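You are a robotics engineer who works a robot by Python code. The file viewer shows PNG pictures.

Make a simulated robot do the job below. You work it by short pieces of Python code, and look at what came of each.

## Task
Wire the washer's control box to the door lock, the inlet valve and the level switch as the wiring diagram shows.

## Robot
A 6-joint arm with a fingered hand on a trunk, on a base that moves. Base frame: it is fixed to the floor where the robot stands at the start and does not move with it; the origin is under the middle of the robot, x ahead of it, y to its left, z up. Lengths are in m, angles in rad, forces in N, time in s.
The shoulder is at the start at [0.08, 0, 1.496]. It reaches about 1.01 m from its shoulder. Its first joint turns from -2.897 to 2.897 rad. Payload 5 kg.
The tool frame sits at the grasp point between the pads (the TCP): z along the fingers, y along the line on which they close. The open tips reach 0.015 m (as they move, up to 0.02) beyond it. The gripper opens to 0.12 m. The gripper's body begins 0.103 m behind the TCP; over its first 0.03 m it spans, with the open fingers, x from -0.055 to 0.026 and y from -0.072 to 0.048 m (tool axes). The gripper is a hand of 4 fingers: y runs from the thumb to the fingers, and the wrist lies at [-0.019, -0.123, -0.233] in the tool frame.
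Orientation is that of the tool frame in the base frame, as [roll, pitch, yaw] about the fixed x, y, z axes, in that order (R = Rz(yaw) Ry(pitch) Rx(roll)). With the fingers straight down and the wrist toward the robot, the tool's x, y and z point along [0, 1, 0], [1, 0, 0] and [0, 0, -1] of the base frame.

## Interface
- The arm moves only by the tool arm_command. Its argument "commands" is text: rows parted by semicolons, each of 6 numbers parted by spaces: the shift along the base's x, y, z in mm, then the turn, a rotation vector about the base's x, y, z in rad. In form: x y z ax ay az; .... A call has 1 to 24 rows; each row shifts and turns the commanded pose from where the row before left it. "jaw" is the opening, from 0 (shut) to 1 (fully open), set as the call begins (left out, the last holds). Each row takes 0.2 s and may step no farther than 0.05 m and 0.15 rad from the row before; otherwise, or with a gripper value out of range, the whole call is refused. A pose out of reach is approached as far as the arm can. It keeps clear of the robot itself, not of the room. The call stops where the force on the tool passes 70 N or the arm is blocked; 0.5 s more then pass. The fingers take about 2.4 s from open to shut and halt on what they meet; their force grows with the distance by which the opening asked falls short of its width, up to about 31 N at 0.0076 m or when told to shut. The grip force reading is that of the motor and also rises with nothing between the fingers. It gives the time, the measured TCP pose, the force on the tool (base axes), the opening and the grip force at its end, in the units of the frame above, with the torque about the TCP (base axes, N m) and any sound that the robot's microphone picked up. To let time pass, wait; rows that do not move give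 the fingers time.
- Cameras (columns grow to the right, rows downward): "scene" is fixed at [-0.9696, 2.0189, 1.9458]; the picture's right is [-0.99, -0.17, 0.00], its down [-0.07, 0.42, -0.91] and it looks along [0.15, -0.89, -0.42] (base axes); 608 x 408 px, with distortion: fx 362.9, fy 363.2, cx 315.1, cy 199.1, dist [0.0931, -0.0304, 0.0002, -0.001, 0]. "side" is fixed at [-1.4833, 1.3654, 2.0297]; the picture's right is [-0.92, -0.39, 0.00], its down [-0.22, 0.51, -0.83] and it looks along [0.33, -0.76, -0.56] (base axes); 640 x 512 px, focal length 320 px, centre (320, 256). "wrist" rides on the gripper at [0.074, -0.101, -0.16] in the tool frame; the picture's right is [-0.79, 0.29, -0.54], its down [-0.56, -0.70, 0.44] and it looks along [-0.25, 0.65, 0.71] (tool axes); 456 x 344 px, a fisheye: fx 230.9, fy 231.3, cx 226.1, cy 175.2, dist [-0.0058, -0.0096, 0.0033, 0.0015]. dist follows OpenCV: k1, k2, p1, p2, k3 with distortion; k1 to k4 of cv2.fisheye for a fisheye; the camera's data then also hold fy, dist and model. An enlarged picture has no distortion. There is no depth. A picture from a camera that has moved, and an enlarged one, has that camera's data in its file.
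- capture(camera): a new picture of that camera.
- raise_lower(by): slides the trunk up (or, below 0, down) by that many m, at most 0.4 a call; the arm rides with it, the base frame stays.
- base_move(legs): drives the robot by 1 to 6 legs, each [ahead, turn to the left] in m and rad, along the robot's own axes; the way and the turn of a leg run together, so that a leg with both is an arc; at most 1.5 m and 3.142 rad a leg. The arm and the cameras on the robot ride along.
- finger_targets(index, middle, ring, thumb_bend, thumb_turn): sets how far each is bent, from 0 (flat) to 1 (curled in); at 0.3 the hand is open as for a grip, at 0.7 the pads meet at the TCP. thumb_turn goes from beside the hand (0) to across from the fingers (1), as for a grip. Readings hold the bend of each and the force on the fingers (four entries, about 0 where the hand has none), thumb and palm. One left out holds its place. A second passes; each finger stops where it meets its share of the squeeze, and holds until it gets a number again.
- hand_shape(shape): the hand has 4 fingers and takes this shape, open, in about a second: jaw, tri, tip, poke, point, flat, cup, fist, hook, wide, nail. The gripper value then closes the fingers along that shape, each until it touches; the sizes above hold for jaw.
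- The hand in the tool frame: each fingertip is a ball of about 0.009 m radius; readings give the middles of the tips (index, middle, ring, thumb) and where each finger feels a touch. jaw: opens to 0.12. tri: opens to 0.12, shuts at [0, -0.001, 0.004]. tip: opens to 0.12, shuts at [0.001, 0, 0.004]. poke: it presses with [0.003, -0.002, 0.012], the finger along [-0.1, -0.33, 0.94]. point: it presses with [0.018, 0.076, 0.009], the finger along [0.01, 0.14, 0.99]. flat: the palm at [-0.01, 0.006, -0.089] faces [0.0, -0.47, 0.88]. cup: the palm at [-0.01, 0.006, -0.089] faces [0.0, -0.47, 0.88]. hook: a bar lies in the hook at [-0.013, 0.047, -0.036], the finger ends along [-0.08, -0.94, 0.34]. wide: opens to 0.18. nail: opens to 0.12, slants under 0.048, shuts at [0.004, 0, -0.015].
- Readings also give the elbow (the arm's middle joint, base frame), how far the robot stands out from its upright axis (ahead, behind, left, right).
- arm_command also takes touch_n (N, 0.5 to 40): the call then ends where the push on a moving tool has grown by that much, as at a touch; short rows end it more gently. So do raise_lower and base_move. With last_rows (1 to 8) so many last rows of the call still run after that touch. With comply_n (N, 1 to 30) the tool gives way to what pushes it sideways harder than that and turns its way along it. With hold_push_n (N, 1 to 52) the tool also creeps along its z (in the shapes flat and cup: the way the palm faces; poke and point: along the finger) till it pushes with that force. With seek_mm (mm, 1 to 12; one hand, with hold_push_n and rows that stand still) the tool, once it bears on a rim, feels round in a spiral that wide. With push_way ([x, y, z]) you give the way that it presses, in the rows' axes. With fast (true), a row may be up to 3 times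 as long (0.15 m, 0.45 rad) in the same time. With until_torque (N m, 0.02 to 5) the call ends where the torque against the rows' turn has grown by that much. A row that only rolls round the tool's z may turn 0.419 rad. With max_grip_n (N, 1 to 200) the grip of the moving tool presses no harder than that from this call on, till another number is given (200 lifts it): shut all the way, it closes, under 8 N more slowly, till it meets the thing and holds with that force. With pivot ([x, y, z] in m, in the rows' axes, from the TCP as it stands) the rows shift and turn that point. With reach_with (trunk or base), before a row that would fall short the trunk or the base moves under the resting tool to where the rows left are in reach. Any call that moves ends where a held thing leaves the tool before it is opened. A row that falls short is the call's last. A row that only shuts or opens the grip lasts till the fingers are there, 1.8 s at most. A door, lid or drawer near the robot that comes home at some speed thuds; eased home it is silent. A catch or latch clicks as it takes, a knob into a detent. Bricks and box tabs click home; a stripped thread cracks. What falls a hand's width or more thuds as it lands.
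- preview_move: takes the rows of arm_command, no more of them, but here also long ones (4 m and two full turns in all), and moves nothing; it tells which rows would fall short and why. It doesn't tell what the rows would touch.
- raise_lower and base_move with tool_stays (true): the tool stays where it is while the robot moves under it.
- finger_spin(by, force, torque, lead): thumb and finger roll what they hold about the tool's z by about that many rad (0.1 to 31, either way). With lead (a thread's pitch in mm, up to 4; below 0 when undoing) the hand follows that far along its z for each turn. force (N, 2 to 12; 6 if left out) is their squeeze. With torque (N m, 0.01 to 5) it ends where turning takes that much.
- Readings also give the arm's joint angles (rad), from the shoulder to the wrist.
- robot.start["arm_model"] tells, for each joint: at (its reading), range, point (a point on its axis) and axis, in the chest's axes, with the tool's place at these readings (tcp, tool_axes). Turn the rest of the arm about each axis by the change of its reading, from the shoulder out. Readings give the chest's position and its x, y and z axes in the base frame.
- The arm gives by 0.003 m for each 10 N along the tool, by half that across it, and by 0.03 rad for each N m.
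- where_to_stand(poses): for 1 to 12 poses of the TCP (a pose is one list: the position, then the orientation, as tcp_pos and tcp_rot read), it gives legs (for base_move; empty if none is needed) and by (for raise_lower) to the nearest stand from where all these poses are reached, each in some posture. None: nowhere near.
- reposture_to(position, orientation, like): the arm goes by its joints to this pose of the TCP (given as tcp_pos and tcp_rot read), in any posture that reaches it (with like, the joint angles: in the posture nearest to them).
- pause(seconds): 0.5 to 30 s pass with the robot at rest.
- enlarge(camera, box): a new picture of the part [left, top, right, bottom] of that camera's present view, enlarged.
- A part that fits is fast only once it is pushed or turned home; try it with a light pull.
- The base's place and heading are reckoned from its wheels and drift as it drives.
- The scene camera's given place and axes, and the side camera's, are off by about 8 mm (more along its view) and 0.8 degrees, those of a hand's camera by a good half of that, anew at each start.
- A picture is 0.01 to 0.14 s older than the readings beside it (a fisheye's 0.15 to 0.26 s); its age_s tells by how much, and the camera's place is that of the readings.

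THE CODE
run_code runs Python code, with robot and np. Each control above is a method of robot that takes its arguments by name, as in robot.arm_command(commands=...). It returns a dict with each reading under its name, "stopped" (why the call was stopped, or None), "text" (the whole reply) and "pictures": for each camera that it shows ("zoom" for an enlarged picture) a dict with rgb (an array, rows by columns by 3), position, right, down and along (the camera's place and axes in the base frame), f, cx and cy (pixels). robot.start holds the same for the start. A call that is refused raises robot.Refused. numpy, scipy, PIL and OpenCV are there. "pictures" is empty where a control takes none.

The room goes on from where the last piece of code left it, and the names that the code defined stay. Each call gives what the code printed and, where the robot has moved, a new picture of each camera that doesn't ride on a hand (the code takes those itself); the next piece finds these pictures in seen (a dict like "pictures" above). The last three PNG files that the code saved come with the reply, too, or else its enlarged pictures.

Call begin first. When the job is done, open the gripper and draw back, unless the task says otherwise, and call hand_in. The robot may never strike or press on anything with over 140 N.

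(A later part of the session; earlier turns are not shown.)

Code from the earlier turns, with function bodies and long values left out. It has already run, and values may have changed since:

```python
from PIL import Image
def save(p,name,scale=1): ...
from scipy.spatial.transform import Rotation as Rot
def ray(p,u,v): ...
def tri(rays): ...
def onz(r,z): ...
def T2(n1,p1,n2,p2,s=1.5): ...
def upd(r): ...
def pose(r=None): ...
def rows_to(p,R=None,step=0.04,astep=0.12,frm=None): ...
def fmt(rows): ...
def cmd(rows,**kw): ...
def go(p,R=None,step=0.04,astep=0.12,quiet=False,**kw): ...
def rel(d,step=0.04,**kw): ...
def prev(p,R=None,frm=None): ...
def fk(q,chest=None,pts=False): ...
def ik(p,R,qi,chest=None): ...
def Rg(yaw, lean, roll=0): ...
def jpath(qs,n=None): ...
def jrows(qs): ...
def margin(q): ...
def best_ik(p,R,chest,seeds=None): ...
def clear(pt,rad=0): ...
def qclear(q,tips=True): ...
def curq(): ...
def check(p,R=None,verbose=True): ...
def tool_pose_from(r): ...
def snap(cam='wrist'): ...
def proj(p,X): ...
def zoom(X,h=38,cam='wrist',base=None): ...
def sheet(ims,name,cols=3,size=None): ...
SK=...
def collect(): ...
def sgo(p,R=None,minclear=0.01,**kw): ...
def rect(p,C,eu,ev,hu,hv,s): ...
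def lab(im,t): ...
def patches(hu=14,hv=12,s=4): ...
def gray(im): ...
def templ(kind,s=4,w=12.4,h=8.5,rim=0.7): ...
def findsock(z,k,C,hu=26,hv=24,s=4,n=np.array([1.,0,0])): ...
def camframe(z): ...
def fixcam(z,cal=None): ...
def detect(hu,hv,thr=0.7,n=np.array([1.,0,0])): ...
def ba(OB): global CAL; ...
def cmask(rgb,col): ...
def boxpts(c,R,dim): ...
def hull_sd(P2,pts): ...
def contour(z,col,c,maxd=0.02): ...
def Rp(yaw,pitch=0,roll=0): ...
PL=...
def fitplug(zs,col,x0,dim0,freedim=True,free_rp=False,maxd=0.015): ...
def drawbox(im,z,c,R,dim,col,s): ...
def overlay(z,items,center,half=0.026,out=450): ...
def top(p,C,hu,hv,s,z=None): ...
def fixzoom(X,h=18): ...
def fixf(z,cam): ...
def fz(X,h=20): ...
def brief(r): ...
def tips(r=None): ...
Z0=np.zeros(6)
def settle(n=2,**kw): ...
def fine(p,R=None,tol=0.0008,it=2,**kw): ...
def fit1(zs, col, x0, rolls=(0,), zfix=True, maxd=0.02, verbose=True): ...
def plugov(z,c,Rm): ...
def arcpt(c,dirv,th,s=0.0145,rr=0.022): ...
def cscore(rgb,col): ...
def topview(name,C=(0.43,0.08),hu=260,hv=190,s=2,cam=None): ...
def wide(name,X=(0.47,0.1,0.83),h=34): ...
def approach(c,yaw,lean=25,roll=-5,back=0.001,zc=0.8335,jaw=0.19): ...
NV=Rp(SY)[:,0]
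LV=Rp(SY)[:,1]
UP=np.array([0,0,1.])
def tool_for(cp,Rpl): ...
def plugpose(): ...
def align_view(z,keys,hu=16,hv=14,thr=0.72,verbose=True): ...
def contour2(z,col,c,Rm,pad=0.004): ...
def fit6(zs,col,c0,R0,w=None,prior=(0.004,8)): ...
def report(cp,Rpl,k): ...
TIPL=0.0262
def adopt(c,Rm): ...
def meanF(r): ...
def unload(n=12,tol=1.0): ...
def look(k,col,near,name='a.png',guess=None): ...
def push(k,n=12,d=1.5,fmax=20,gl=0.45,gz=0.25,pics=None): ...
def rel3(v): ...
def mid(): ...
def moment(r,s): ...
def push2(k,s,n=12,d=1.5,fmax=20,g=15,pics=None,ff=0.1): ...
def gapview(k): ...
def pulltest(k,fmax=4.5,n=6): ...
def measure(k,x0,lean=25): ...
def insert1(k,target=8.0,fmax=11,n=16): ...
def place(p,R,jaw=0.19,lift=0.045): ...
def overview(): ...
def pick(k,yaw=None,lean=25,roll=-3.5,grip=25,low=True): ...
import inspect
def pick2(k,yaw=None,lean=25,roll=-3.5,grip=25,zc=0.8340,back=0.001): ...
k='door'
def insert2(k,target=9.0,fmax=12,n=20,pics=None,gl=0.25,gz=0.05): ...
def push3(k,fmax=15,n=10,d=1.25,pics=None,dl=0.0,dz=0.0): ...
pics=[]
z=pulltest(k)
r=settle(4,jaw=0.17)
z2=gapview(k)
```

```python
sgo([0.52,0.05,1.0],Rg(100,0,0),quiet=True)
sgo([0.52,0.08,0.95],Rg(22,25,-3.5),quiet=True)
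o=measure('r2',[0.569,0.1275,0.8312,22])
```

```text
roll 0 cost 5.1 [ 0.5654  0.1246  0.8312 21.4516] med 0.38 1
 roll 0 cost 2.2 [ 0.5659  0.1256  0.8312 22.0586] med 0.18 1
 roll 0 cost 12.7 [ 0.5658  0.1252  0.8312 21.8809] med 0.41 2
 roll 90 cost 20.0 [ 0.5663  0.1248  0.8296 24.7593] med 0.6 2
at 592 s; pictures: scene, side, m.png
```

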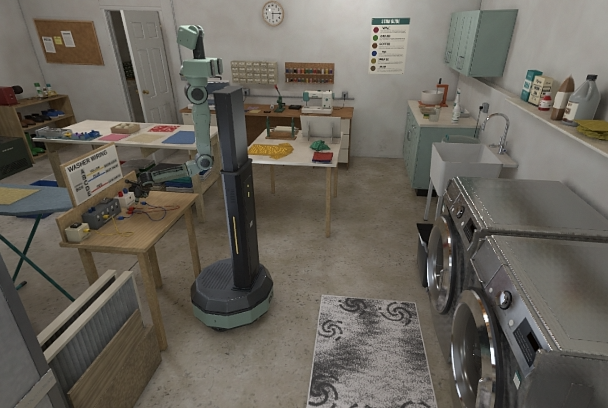

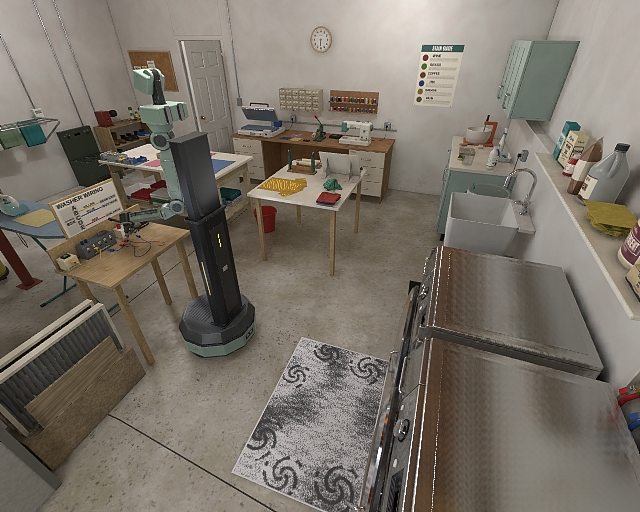

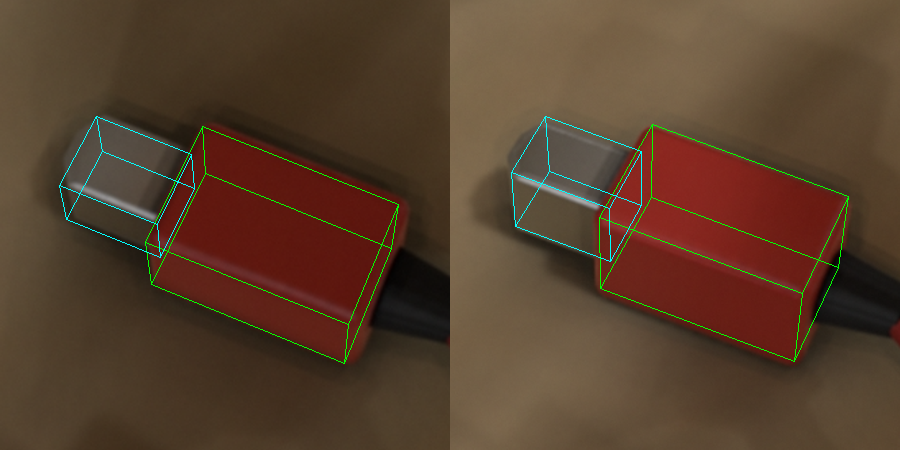

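```python
pick2('r2',zc=0.8345,grip=20)
for tgt,yw in [((0.52,-0.10),0),((0.52,-0.10),-10),((0.53,-0.10),5)]:
    check([tgt[0],tgt[1],0.84],Rg(yw,25,-3.5))
```

```text
t 596.8 pos [0.5619 0.123  0.8544] rot [ 3.068 -0.437  0.344] F [0.2, 0.6, -0.3] T [-0.02, 0.0, -0.01] gap 0.022 gf 0.0 ff [0.0, 0.1, 0.0, 0.1, 0.1, 0.0] stop None
   >> mean force: [-0.24, -0.08, -0.37]
t 599.2 pos [0.5619 0.1236 0.8399] rot [ 3.068 -0.437  0.344] F [-0.8, 0.6, 0.1] T [0.03, 0.0, 0.0] gap 0.022 gf 0.1 ff [0.0, 0.1, 0.1, 0.0, 0.0, 0.1] stop None
   >> mean force: [0.36, 0.04, 0.11]
tips [0.5709 0.1051 0.8367 0.5569 0.144  0.8352] want [0.5649 0.1249 0.8345]
t 602.1 pos [0.5618 0.1236 0.8399] rot [ 3.068 -0.437  0.344] F [-0.6, 1.2, 0.5] T [0.03, 0.01, 0.03] gap 0.0081 gf 20.1 ff [18.3, 0.0, 0.0, 0.1, 18.2, 0.1] stop None
   >> mean force: [-0.13, 0.16, -0.41] | touch: [[0.002, 0.0063, 0.0042], -, -, [0.0003, -0.0082, 0.0042]]
[[0.0013, 0.0121, 0.0047], [-0.0115, -0.0024, -0.0694], [-0.0331, -0.0049, -0.0781], [0.0, -0.0146, 0.0033]] [0.5686 0.1129 0.837  0.5587 0.1377 0.8359]
pinch yaw 21.7 plug yaw 21.880919649907646 offset [-1.9 -0.6  5.3]
t 603.8 pos [0.5587 0.1236 0.8686] rot [ 3.068 -0.437  0.344] F [-0.7, 0.5, 0.1] T [0.02, -0.03, -0.02] gap 0.0082 gf 20.1 ff [18.3, 0.0, 0.1, 0.0, 18.4, 0.0] stop None
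   >> touch: [[0.0019, 0.006, 0.0046], -, -, [0.0009, -0.0081, 0.0035]]
t 604.3 pos [0.5589 0.1238 0.8687] rot [ 3.068 -0.437  0.344] F [-0.3, 0.6, 0.5] T [0.01, 0.01, 0.03] gap 0.0082 gf 19.8 ff [18.4, 0.1, 0.0, 0.0, 18.4, 0.0] stop None
   >> mean force: [-0.33, -0.2, -0.15] | touch: [[0.0021, 0.0064, 0.0052], -, -, [0.0014, -0.0074, 0.004]]
check err 0.0000 margin 0.71 clear 0.009 elbow x 0.08 [-0.1  -0.09  0.    1.43 -0.84 -1.14  2.1 ]
check err 0.0000 margin 0.68 clear 0.009 elbow x 0.11 [-0.15 -0.02  0.    1.36 -0.84 -1.3   2.25]
check err 0.0000 margin 0.72 clear 0.009 elbow x 0.08 [-0.07 -0.09  0.    1.44 -0.83 -1.06  2.01]
at 604 s; pictures: scene, side, a.png
```

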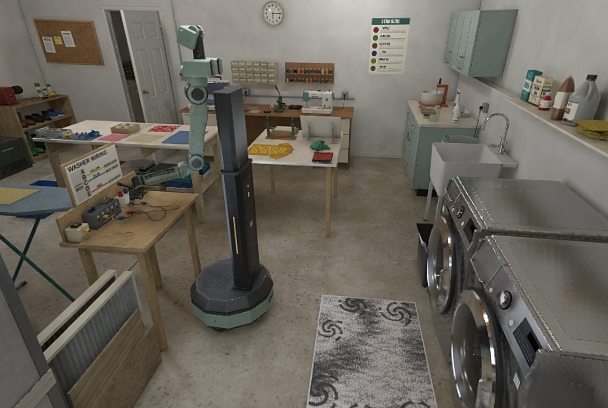

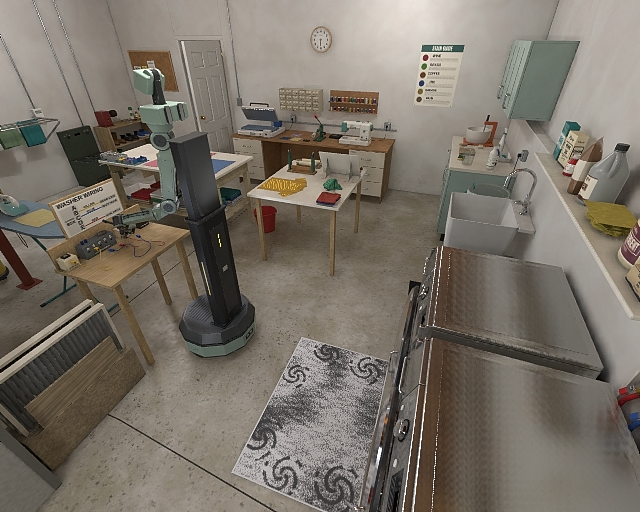

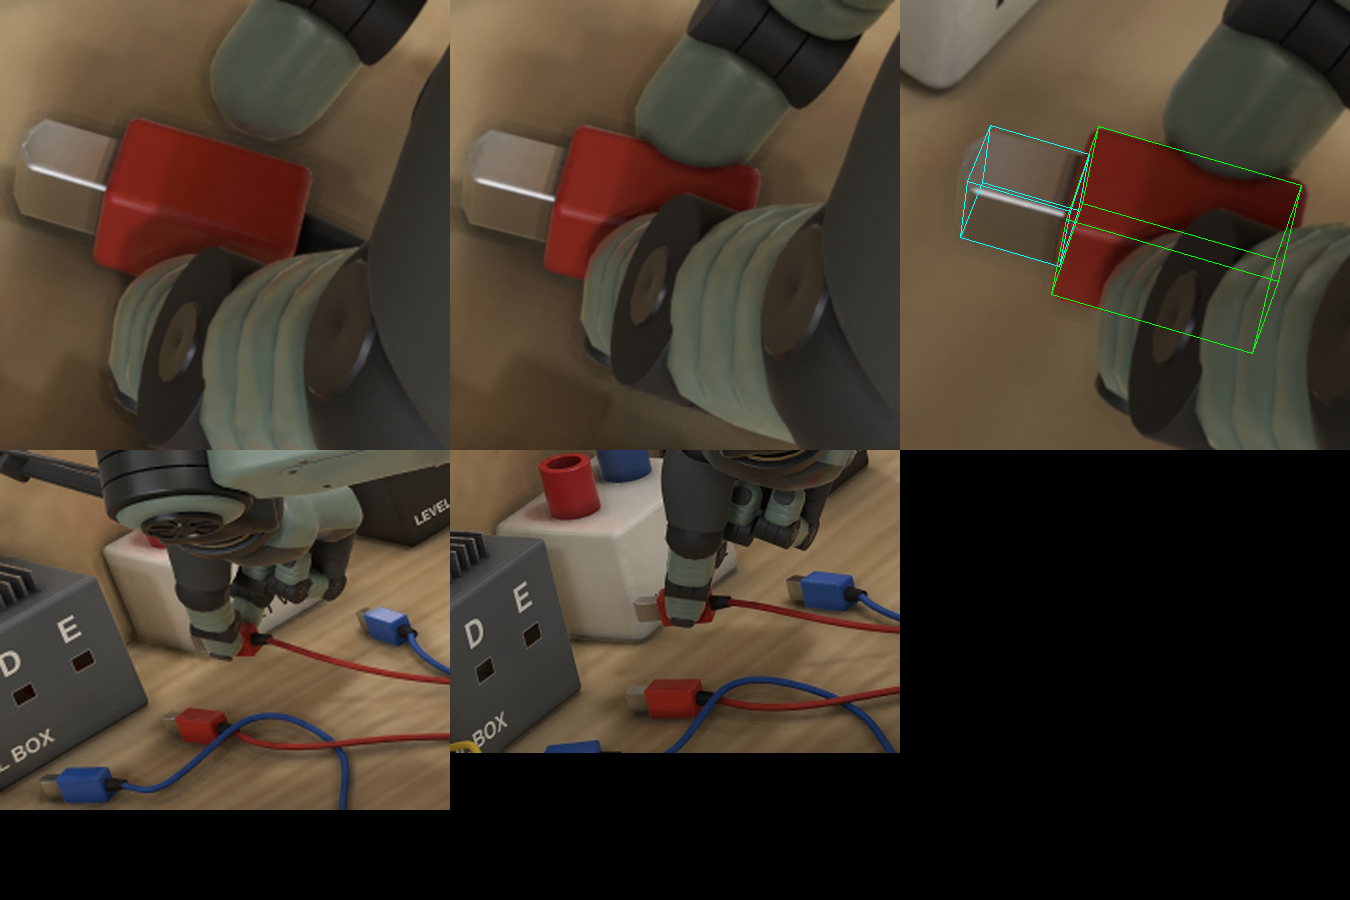

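```python
Rr=Rg(-12,25,-3.5)
sgo([0.555,0.11,0.89],quiet=True,step=0.01)
sgo([0.55,0.02,0.89],Rg(3,25,-3.5),quiet=True,step=0.012)
sgo([0.53,-0.095,0.885],Rr,step=0.012)
wide('c.png',(0.46,0.05,0.83),36)
place([0.53,-0.098],Rr)
wide('a.png',(0.46,0.05,0.83),36)
```

```text
t 610.1 pos [ 0.5303 -0.0977  0.8855] rot [ 3.069 -0.44  -0.179] F [-0.6, 0.3, 0.2] T [-0.04, 0.01, -0.01] gap 0.0088 gf 20.2 ff [18.1, 0.0, 0.1, 0.0, 18.0, 0.0] stop None
   >> touch: [[0.0033, 0.0062, 0.0049], -, -, [0.0015, -0.0086, 0.0038]]
t 614.5 pos [ 0.5288 -0.0946  0.8392] rot [ 3.08  -0.436 -0.186] F [1.1, -0.3, 0.9] T [0.0, 0.02, 0.01] gap 0.0094 gf 20.7 ff [19.1, 0.0, 0.1, 0.0, 19.1, 0.0] stop stopped in row 12: the force on the tool changed by as much as was asked; the commanded pose now lies on the row's line, as far along as the tool got
   >> touch: [[0.0024, 0.0059, 0.0034], -, -, [0.0007, -0.0083, 0.0026]] | stopped in row 12: the force on the tool changed by as much as was asked; the commanded pose now lies on the row's line, as far along as the tool got
t 616.4 pos [ 0.529  -0.0946  0.839 ] rot [ 3.08  -0.436 -0.186] F [-0.3, 0.2, -0.4] T [0.0, 0.0, 0.01] gap 0.0226 gf 0.1 ff [0.1, 0.0, 0.0, 0.0, 0.0, 0.1] stop None
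   >> mean force: [0.01, -0.24, 0.37]
t 617.9 pos [ 0.5258 -0.0964  0.8855] rot [ 3.082 -0.438 -0.186] F [-0.5, 0.0, 0.4] T [-0.01, -0.02, -0.03] gap 0.0225 gf 0.0 ff [0.0, 0.1, 0.1, 0.0, 0.0, 0.1] stop None
at 618 s; pictures: scene, side, c.png, a.png
```

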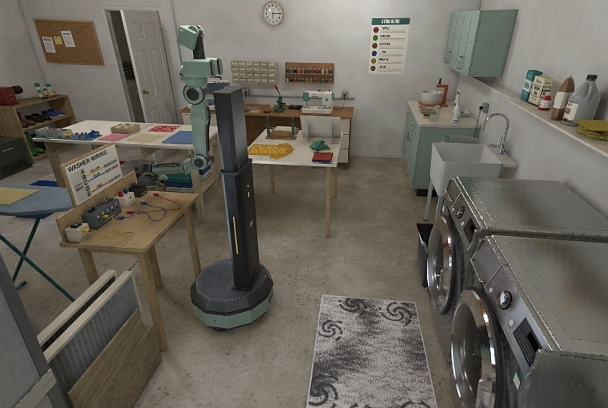

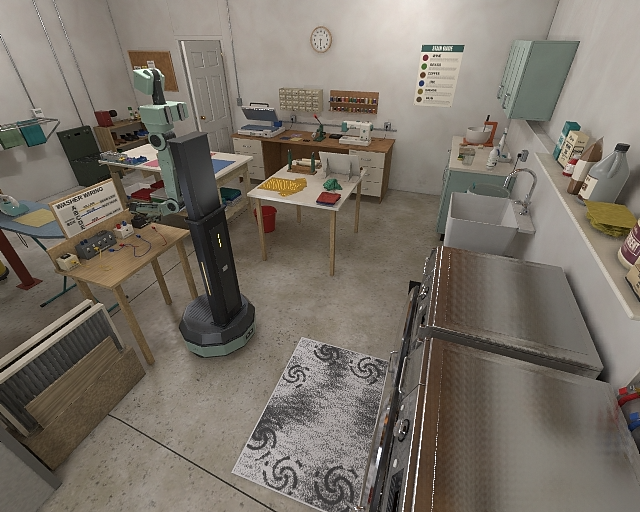

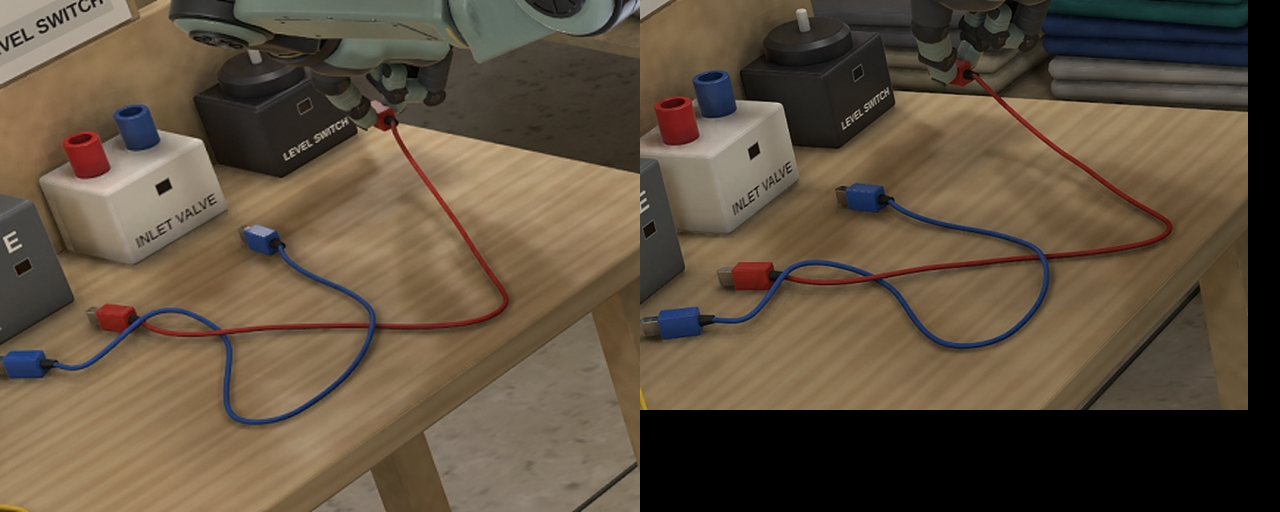

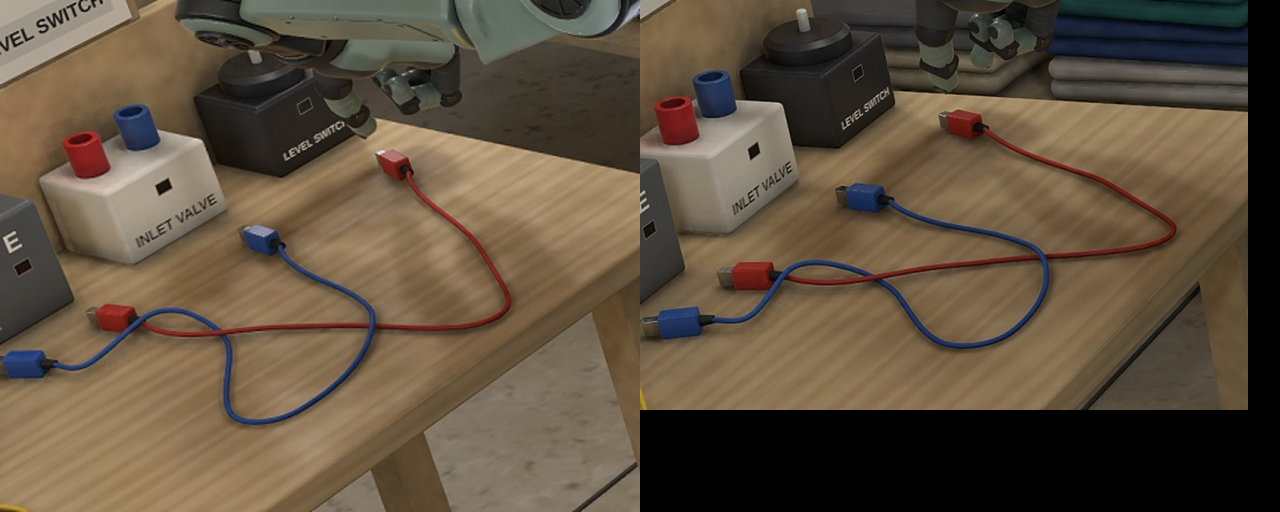

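```python
PL['r2']=[0.532,-0.095,0.8312,-8]
sgo([0.525,-0.09,0.92],quiet=True)
sgo([0.53,0.12,0.92],Rg(10,25,-3.5),quiet=True)
o=measure('r1',[0.545,0.1805,0.8312,10])
```

```text
roll 0 cost 5.9 [ 0.5399  0.1764  0.8312 11.8164] med 0.29 1
 roll 0 cost 4.1 [ 0.5404  0.176   0.8312 11.5226] med 0.3 1
 roll 0 cost 11.3 [ 0.5402  0.1763  0.8312 11.9589] med 0.38 2
 roll 90 cost 19.1 [ 0.5405  0.1751  0.8296 12.1801] med 0.32 2
at 623 s; pictures: scene, side, m.png
```

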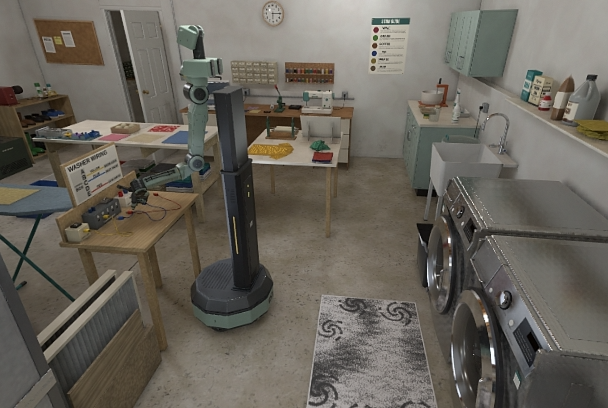

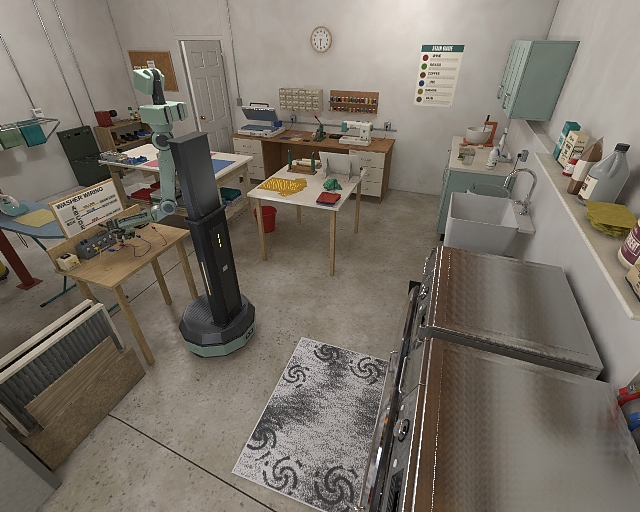

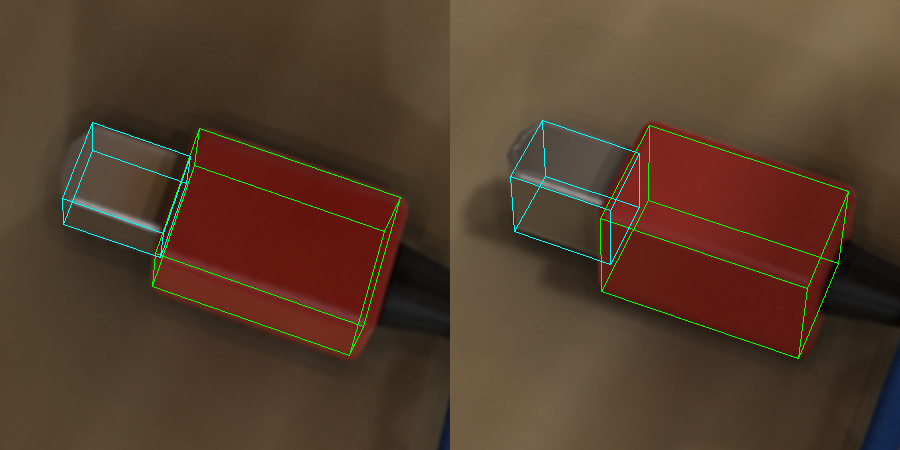

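```python
src=inspect.getsource(pick2).replace("back=0.001):","back=0.001,lift=0.03):").replace("UP*0.03,step","UP*lift,step")
exec(src)
pick2('r1',zc=0.8345,grip=20,back=-0.001,lift=0.013)
Rr=Rg(-4,25,-3.5)
go([0.553,0.16,0.853],step=0.006,quiet=True)
go([0.560,0.115,0.853],Rr,step=0.006,astep=0.05)
wide('c.png',(0.5,0.15,0.83),26)
```

```text
t 625.9 pos [0.5394 0.1757 0.856 ] rot [ 3.08  -0.434  0.162] F [-0.3, -0.4, 0.5] T [0.01, 0.02, -0.01] gap 0.0223 gf 0.0 ff [0.0, 0.0, 0.0, 0.0, 0.0, 0.1] stop None
   >> mean force: [0.08, 0.39, -0.43]
t 628.2 pos [0.54   0.1762 0.8366] rot [ 3.082 -0.435  0.16 ] F [-0.2, 0.2, 3.0] T [0.08, 0.02, -0.02] gap 0.0223 gf 0.1 ff [0.1, 0.0, 0.0, 0.1, 2.9, 0.1] stop None
   >> mean force: [-0.17, 0.11, 1.97] | touch: [-, -, -, [-0.007, -0.0232, 0.0147]]
tips [0.5463 0.1556 0.8344 0.539  0.1972 0.8321] want [0.5412 0.1764 0.8345]
raise [0.5425 0.1771 0.8332] [0.0, 0.0, 0.0, 0.0, 1.2, 0.0]
raise [0.5401 0.1759 0.8336] [0.0, 0.0, 0.0, 0.0, 0.0, 0.1]
t 632.6 pos [0.5386 0.1758 0.8376] rot [ 3.08  -0.435  0.161] F [-0.7, -0.7, 0.5] T [-0.01, 0.0, 0.03] gap 0.0092 gf 20.1 ff [18.6, 0.0, 0.0, 0.0, 18.6, 0.0] stop None
   >> mean force: [0.11, -0.05, 0.01] | touch: [[0.0022, 0.0065, 0.0041], -, -, [0.0003, -0.0077, 0.0027]]
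[[0.0022, 0.0119, 0.0054], [-0.0099, -0.002, -0.0689], [-0.0344, -0.0039, -0.0779], [0.0001, -0.0154, 0.0027]] [0.5445 0.1644 0.8343 0.5378 0.1911 0.8343]
pinch yaw 14.1 plug yaw 11.958909681437959 offset [1.2 0.2 3.1]
t 633.7 pos [0.5367 0.1766 0.8524] rot [ 3.08  -0.435  0.161] F [-0.3, -0.3, -0.8] T [0.01, 0.0, 0.0] gap 0.0092 gf 20.0 ff [18.7, 0.1, 0.1, 0.0, 18.7, 0.1] stop None
   >> touch: [[0.0016, 0.0056, 0.0045], -, -, [0.001, -0.0079, 0.0031]]
t 634.6 pos [0.5367 0.1766 0.8523] rot [ 3.08  -0.435  0.161] F [0.0, -0.4, -0.8] T [0.0, 0.02, -0.01] gap 0.0083 gf 19.8 ff [15.2, 0.0, 0.0, 0.1, 15.3, 0.0] stop None
   >> mean force: [0.23, -0.14, -0.05] | touch: [[0.0131, 0.0036, 0.0032], -, -, [0.0042, -0.0059, 0.0022]]
t 640.2 pos [0.5595 0.1146 0.8542] rot [ 3.068 -0.441 -0.035] F [-0.2, -0.6, -0.1] T [0.01, -0.02, 0.01] gap 0.0 gf 19.7 ff [24.2, 0.0, 0.1, 0.1, 24.2, 0.0] stop None
   >> touch: [[0.0018, 0.0039, 0.0035], -, -, [-0.0114, -0.0024, -0.0027]]
at 640 s; pictures: scene, side, a.png, c.png
```

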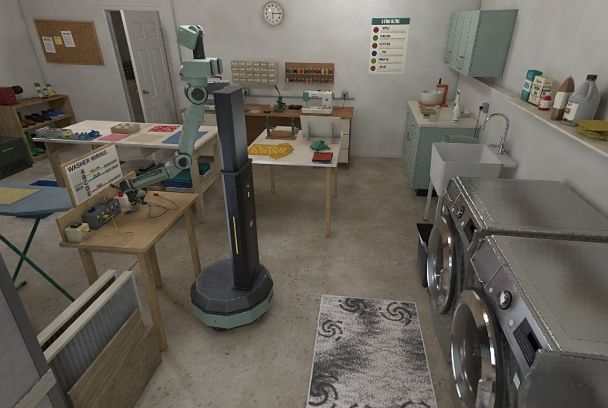

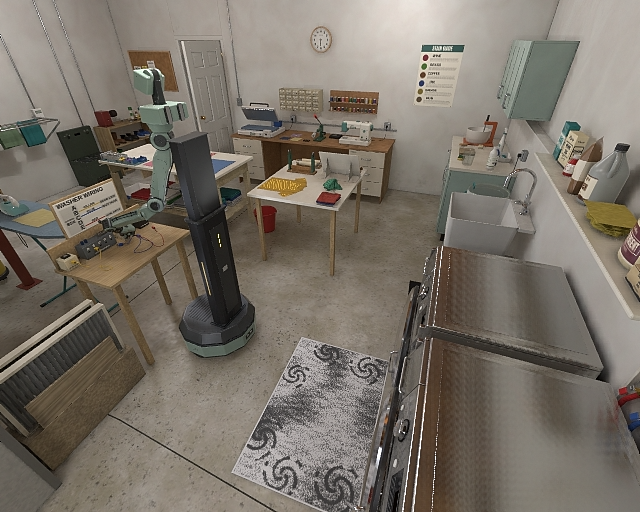

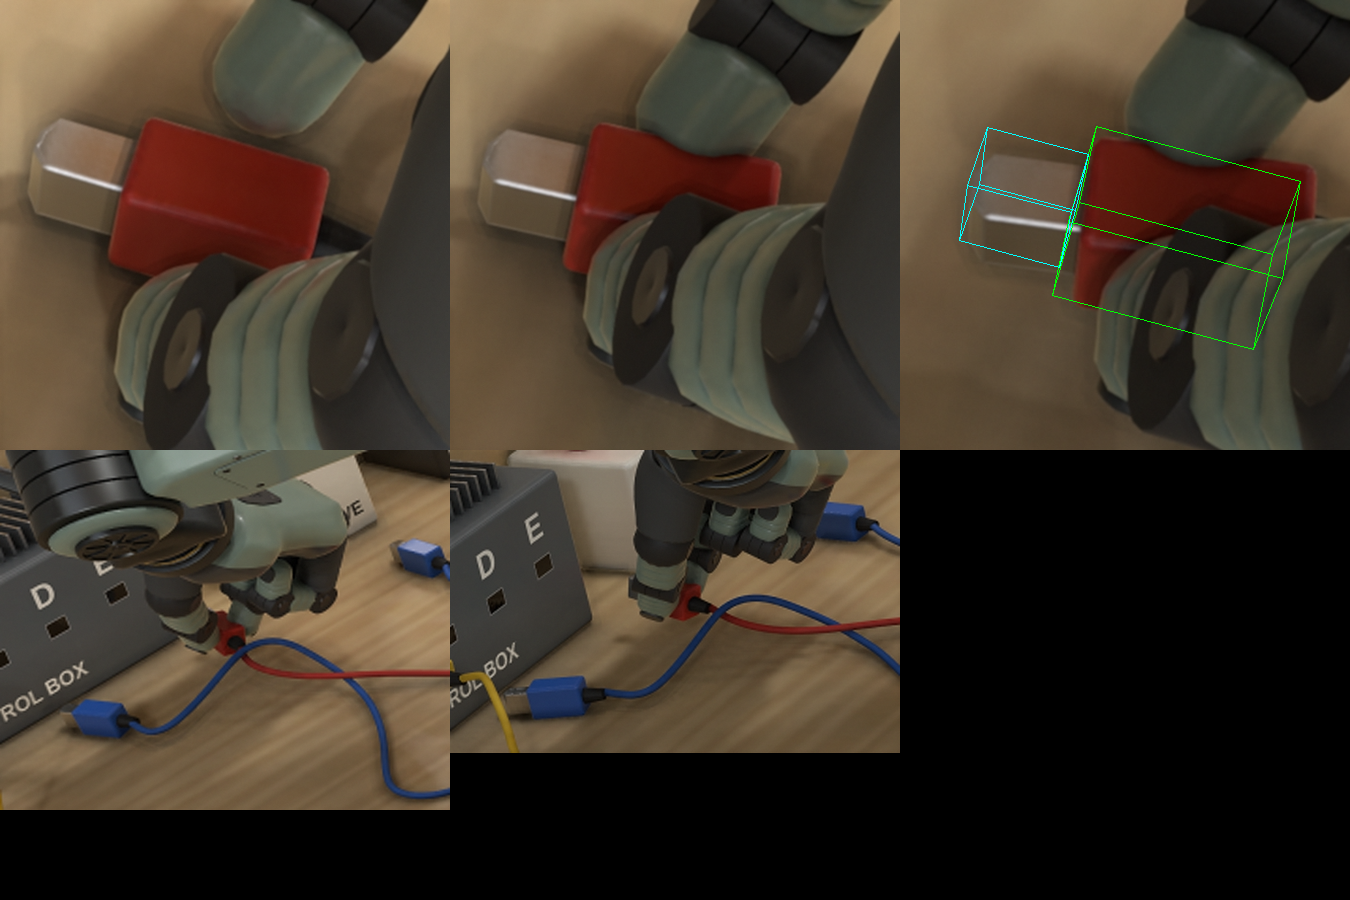

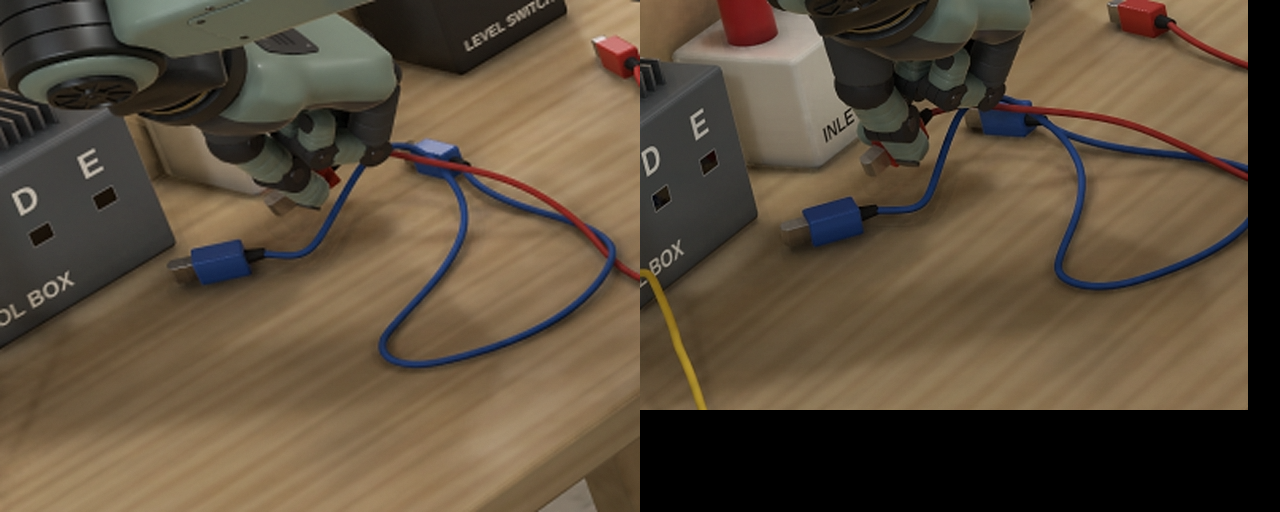

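```python
r=settle(2); brief(r); print(r['fingertips'])
p,R=pose()
sheet([zoom(p,45)]+fz(p,10),'a.png',3,520)
```

```text
t 640.8 pos [0.5596 0.1146 0.854 ] rot [ 3.068 -0.441 -0.035] F [-0.5, 0.0, -0.3] T [-0.01, -0.01, 0.01] gap 0.0 gf 20.1 ff [24.2, 0.1, 0.0, 0.0, 24.2, 0.0] stop None
   >> mean force: [-0.05, 0.11, -0.24] | touch: [[0.0022, 0.0042, 0.0028], -, -, [-0.0113, -0.0021, -0.001]]
[[0.0062, -0.0001, 0.0038], [-0.0109, -0.0034, -0.0686], [-0.0344, -0.0039, -0.0779], [-0.0171, -0.0028, -0.0017]]
at 641 s; pictures: scene, side, a.png
```

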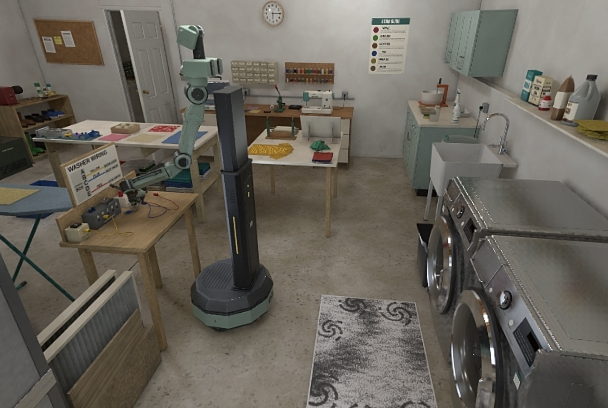

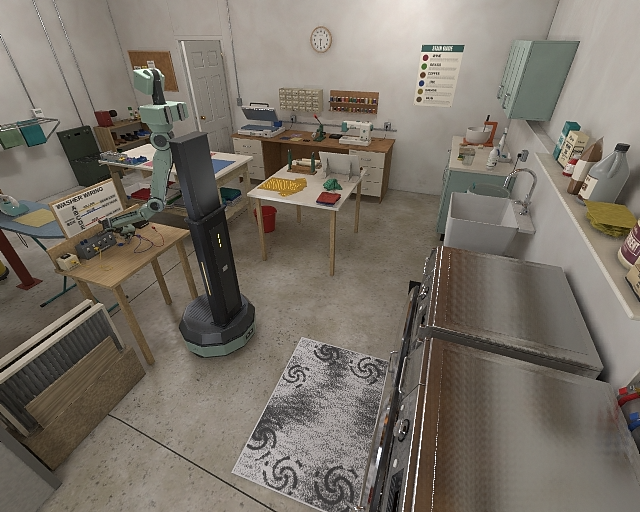

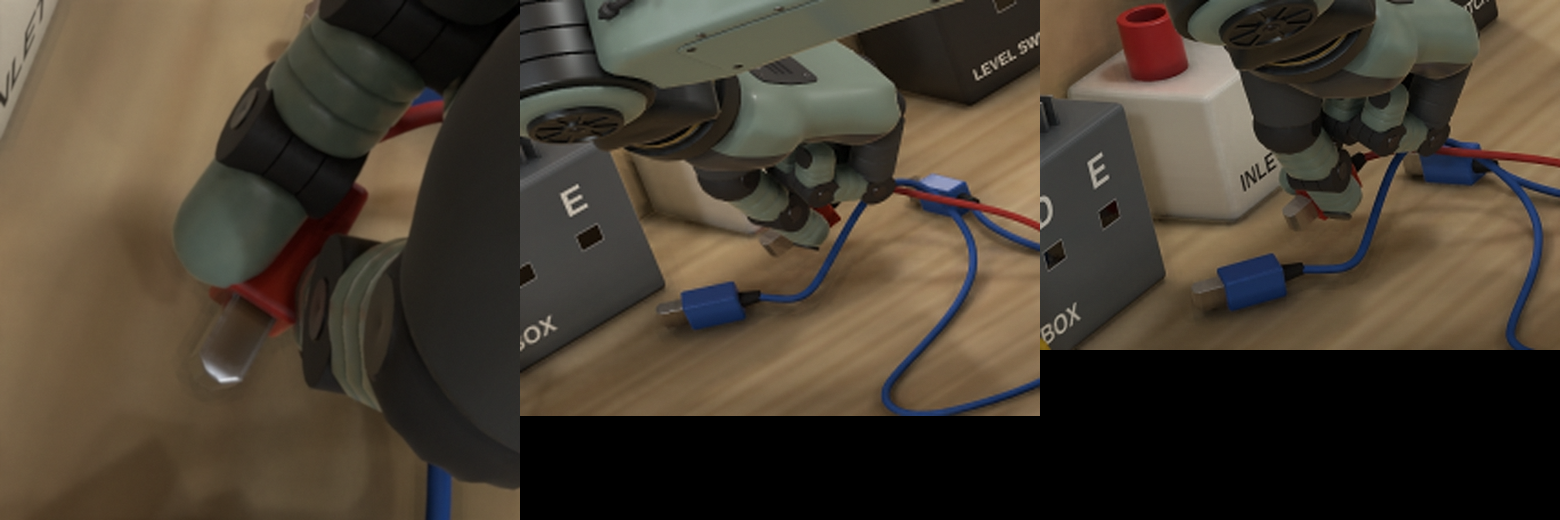

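```python
p,R=pose()
R2=Rot.from_euler('z',-18,degrees=True).as_matrix()@R
check(p,R2)
go(p+[0.004,-0.002,0],R2,astep=0.04,quiet=True)
r=rel([0,0,-0.018],step=0.001,touch_n=1.8)
r=settle(2); brief(r)
ims=[zoom(pose()[0],45)]+fz(p,10)
r=settle(5,jaw=0.3); brief(r)
ims+=[zoom(pose()[0],45)]+fz(p,10)
sheet(ims,'a.png',3,480)
```

```text
check err 0.0000 margin 0.21 clear 0.000 elbow x 0.20 [-0.59  0.43  0.    0.78 -0.71 -1.65  2.79]
t 646.6 pos [0.5638 0.1148 0.8402] rot [ 3.073 -0.432 -0.351] F [-0.2, -0.5, 0.7] T [0.02, 0.01, 0.01] gap 0.0 gf 20.0 ff [24.6, 0.0, 0.1, 0.0, 24.2, 0.0] stop stopped in row 17: the force on the tool changed by as much as was asked; the commanded pose now lies on the row's line, as far along as the tool got
   >> touch: [[0.0021, 0.0036, 0.0033], -, -, [-0.0111, -0.0017, -0.0018]] | stopped in row 17: the force on the tool changed by as much as was asked; the commanded pose now lies on the row's line, as far along as the tool got
t 647.1 pos [0.5639 0.1149 0.8402] rot [ 3.073 -0.432 -0.351] F [-0.3, 0.6, -0.1] T [0.0, 0.02, 0.0] gap 0.0 gf 19.8 ff [24.4, 0.1, 0.0, 0.0, 24.4, 0.1] stop None
   >> mean force: [-0.29, -0.29, 0.51] | touch: [[0.002, 0.003, 0.003], -, -, [-0.0108, -0.0012, -0.0023]]
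t 648.9 pos [0.5639 0.1148 0.84  ] rot [ 3.073 -0.432 -0.351] F [0.6, 0.0, 0.6] T [-0.02, 0.03, 0.0] gap 0.0359 gf 0.1 ff [0.0, 0.0, 0.0, 0.0, 0.1, 0.1] stop None
   >> mean force: [0.07, -0.03, 0.01]
at 649 s; pictures: scene, side, a.png
```

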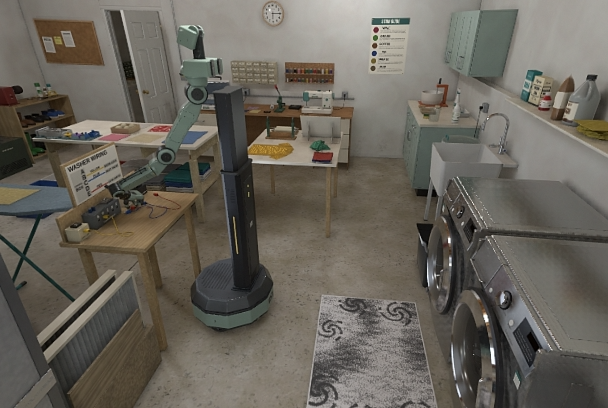

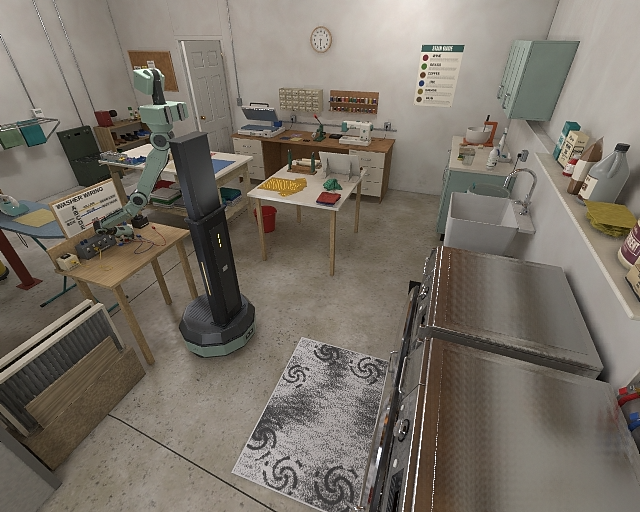

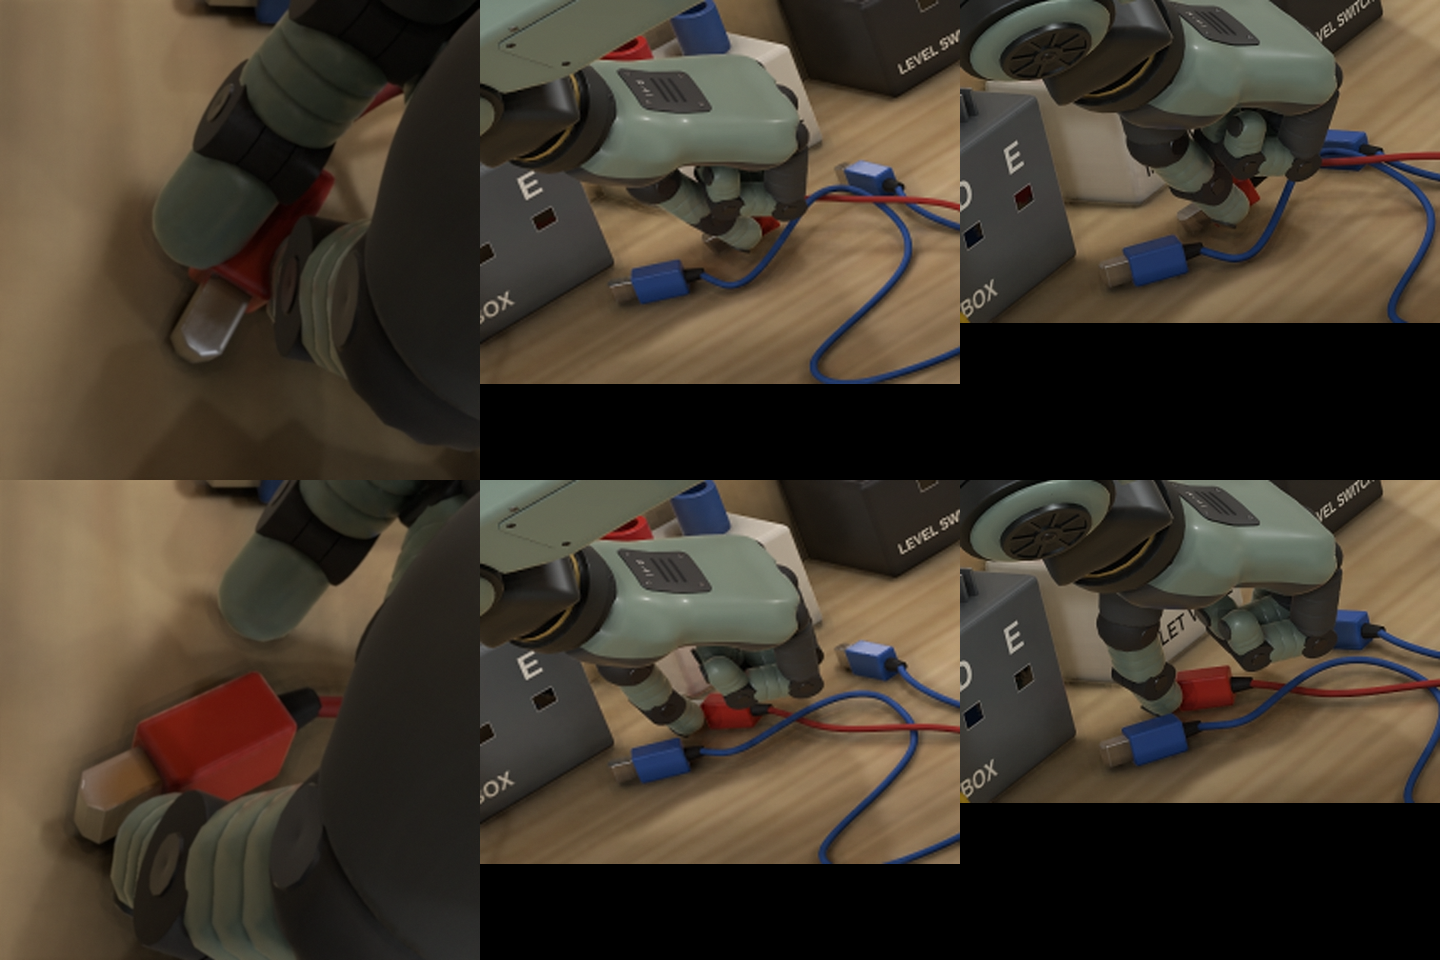

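```python
rel([-0.002,0.002,0.04],step=0.008)
sgo([0.53,0.10,0.95],Rg(10,25,0),quiet=True)
sgo([0.52,0.05,1.0],Rg(100,0,0),quiet=True)
overview()
zz=[fixcam(zoom(np.array([0.53,0.14,0.83]),45))]
Image.fromarray(top(zz[0],(0.52,0.14),130,90,5)).save('b.png')
```

```text
t 650.5 pos [0.5629 0.1147 0.8821] rot [ 3.073 -0.432 -0.351] F [-0.4, 0.4, 0.1] T [0.03, -0.01, 0.05] gap 0.0359 gf 0.0 ff [0.0, 0.0, 0.0, 0.0, 0.0, 0.1] stop None
Traceback (most recent call last):
  File "code105", line 3, in <module>
    sgo([0.53,0.10,0.95],Rg(10,25,0),quiet=True)
    ~~~^^^^^^^^^^^^^^^^^^^^^^^^^^^^^^^^^^^^^^^^^
  File "code15", line 6, in sgo
    if me>2e-3 or mc<minclear: raise Exception('unsafe %.4f %.2f %.3f %s'%(me,mm,mc,q))
                               ^^^^^^^^^^^^^^^^^^^^^^^^^^^^^^^^^^^^^^^^^^^^^^^^^^^^^^^^
Exception: unsafe 0.0000 0.27 0.009 [-0.5688 -0.0158  0.      1.7081 -0.7549 -1.5787  2.0617]
at 650 s; pictures: scene, side
```

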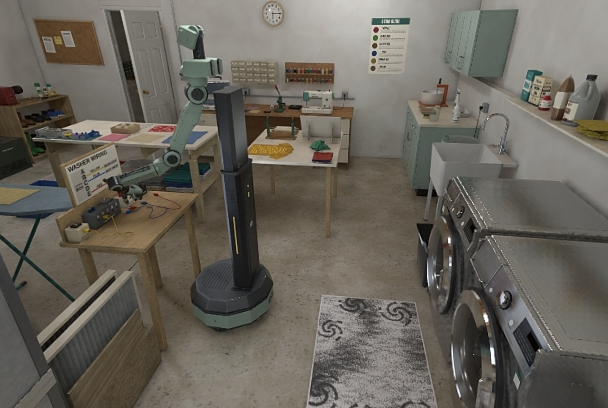

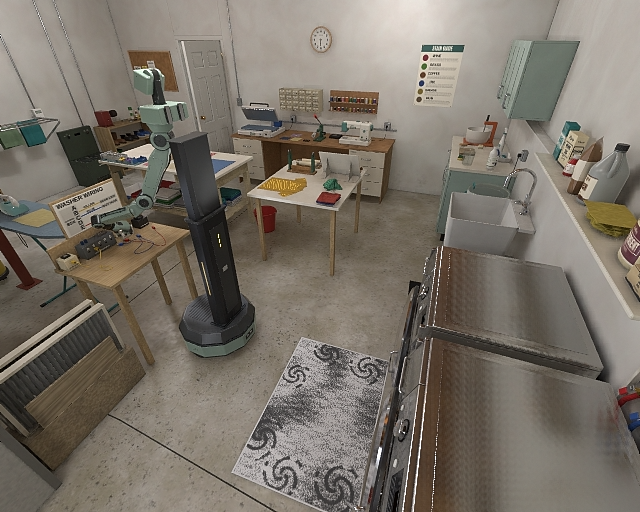

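```python
sgo([0.53,0.10,0.95],Rg(10,25,0),quiet=True,minclear=0.0)
sgo([0.52,0.05,1.0],Rg(100,0,0),quiet=True)
overview()
zz=[fixcam(zoom(np.array([0.53,0.14,0.83]),55))]
Image.fromarray(top(zz[0],(0.52,0.14),120,90,5)).save('b.png')
```

```text
t 658.7 pos [0.5418 0.0709 1.0509] rot [3.138 0.086 2.797] F [0.5, 0.5, 0.0] T [-0.01, 0.02, 0.01] gap 0.036 gf 0.1 ff [0.0, 0.0, 0.1, 0.1, 0.0, 0.0] stop None
at 659 s; pictures: scene, side, c.png, a.png, b.png
```

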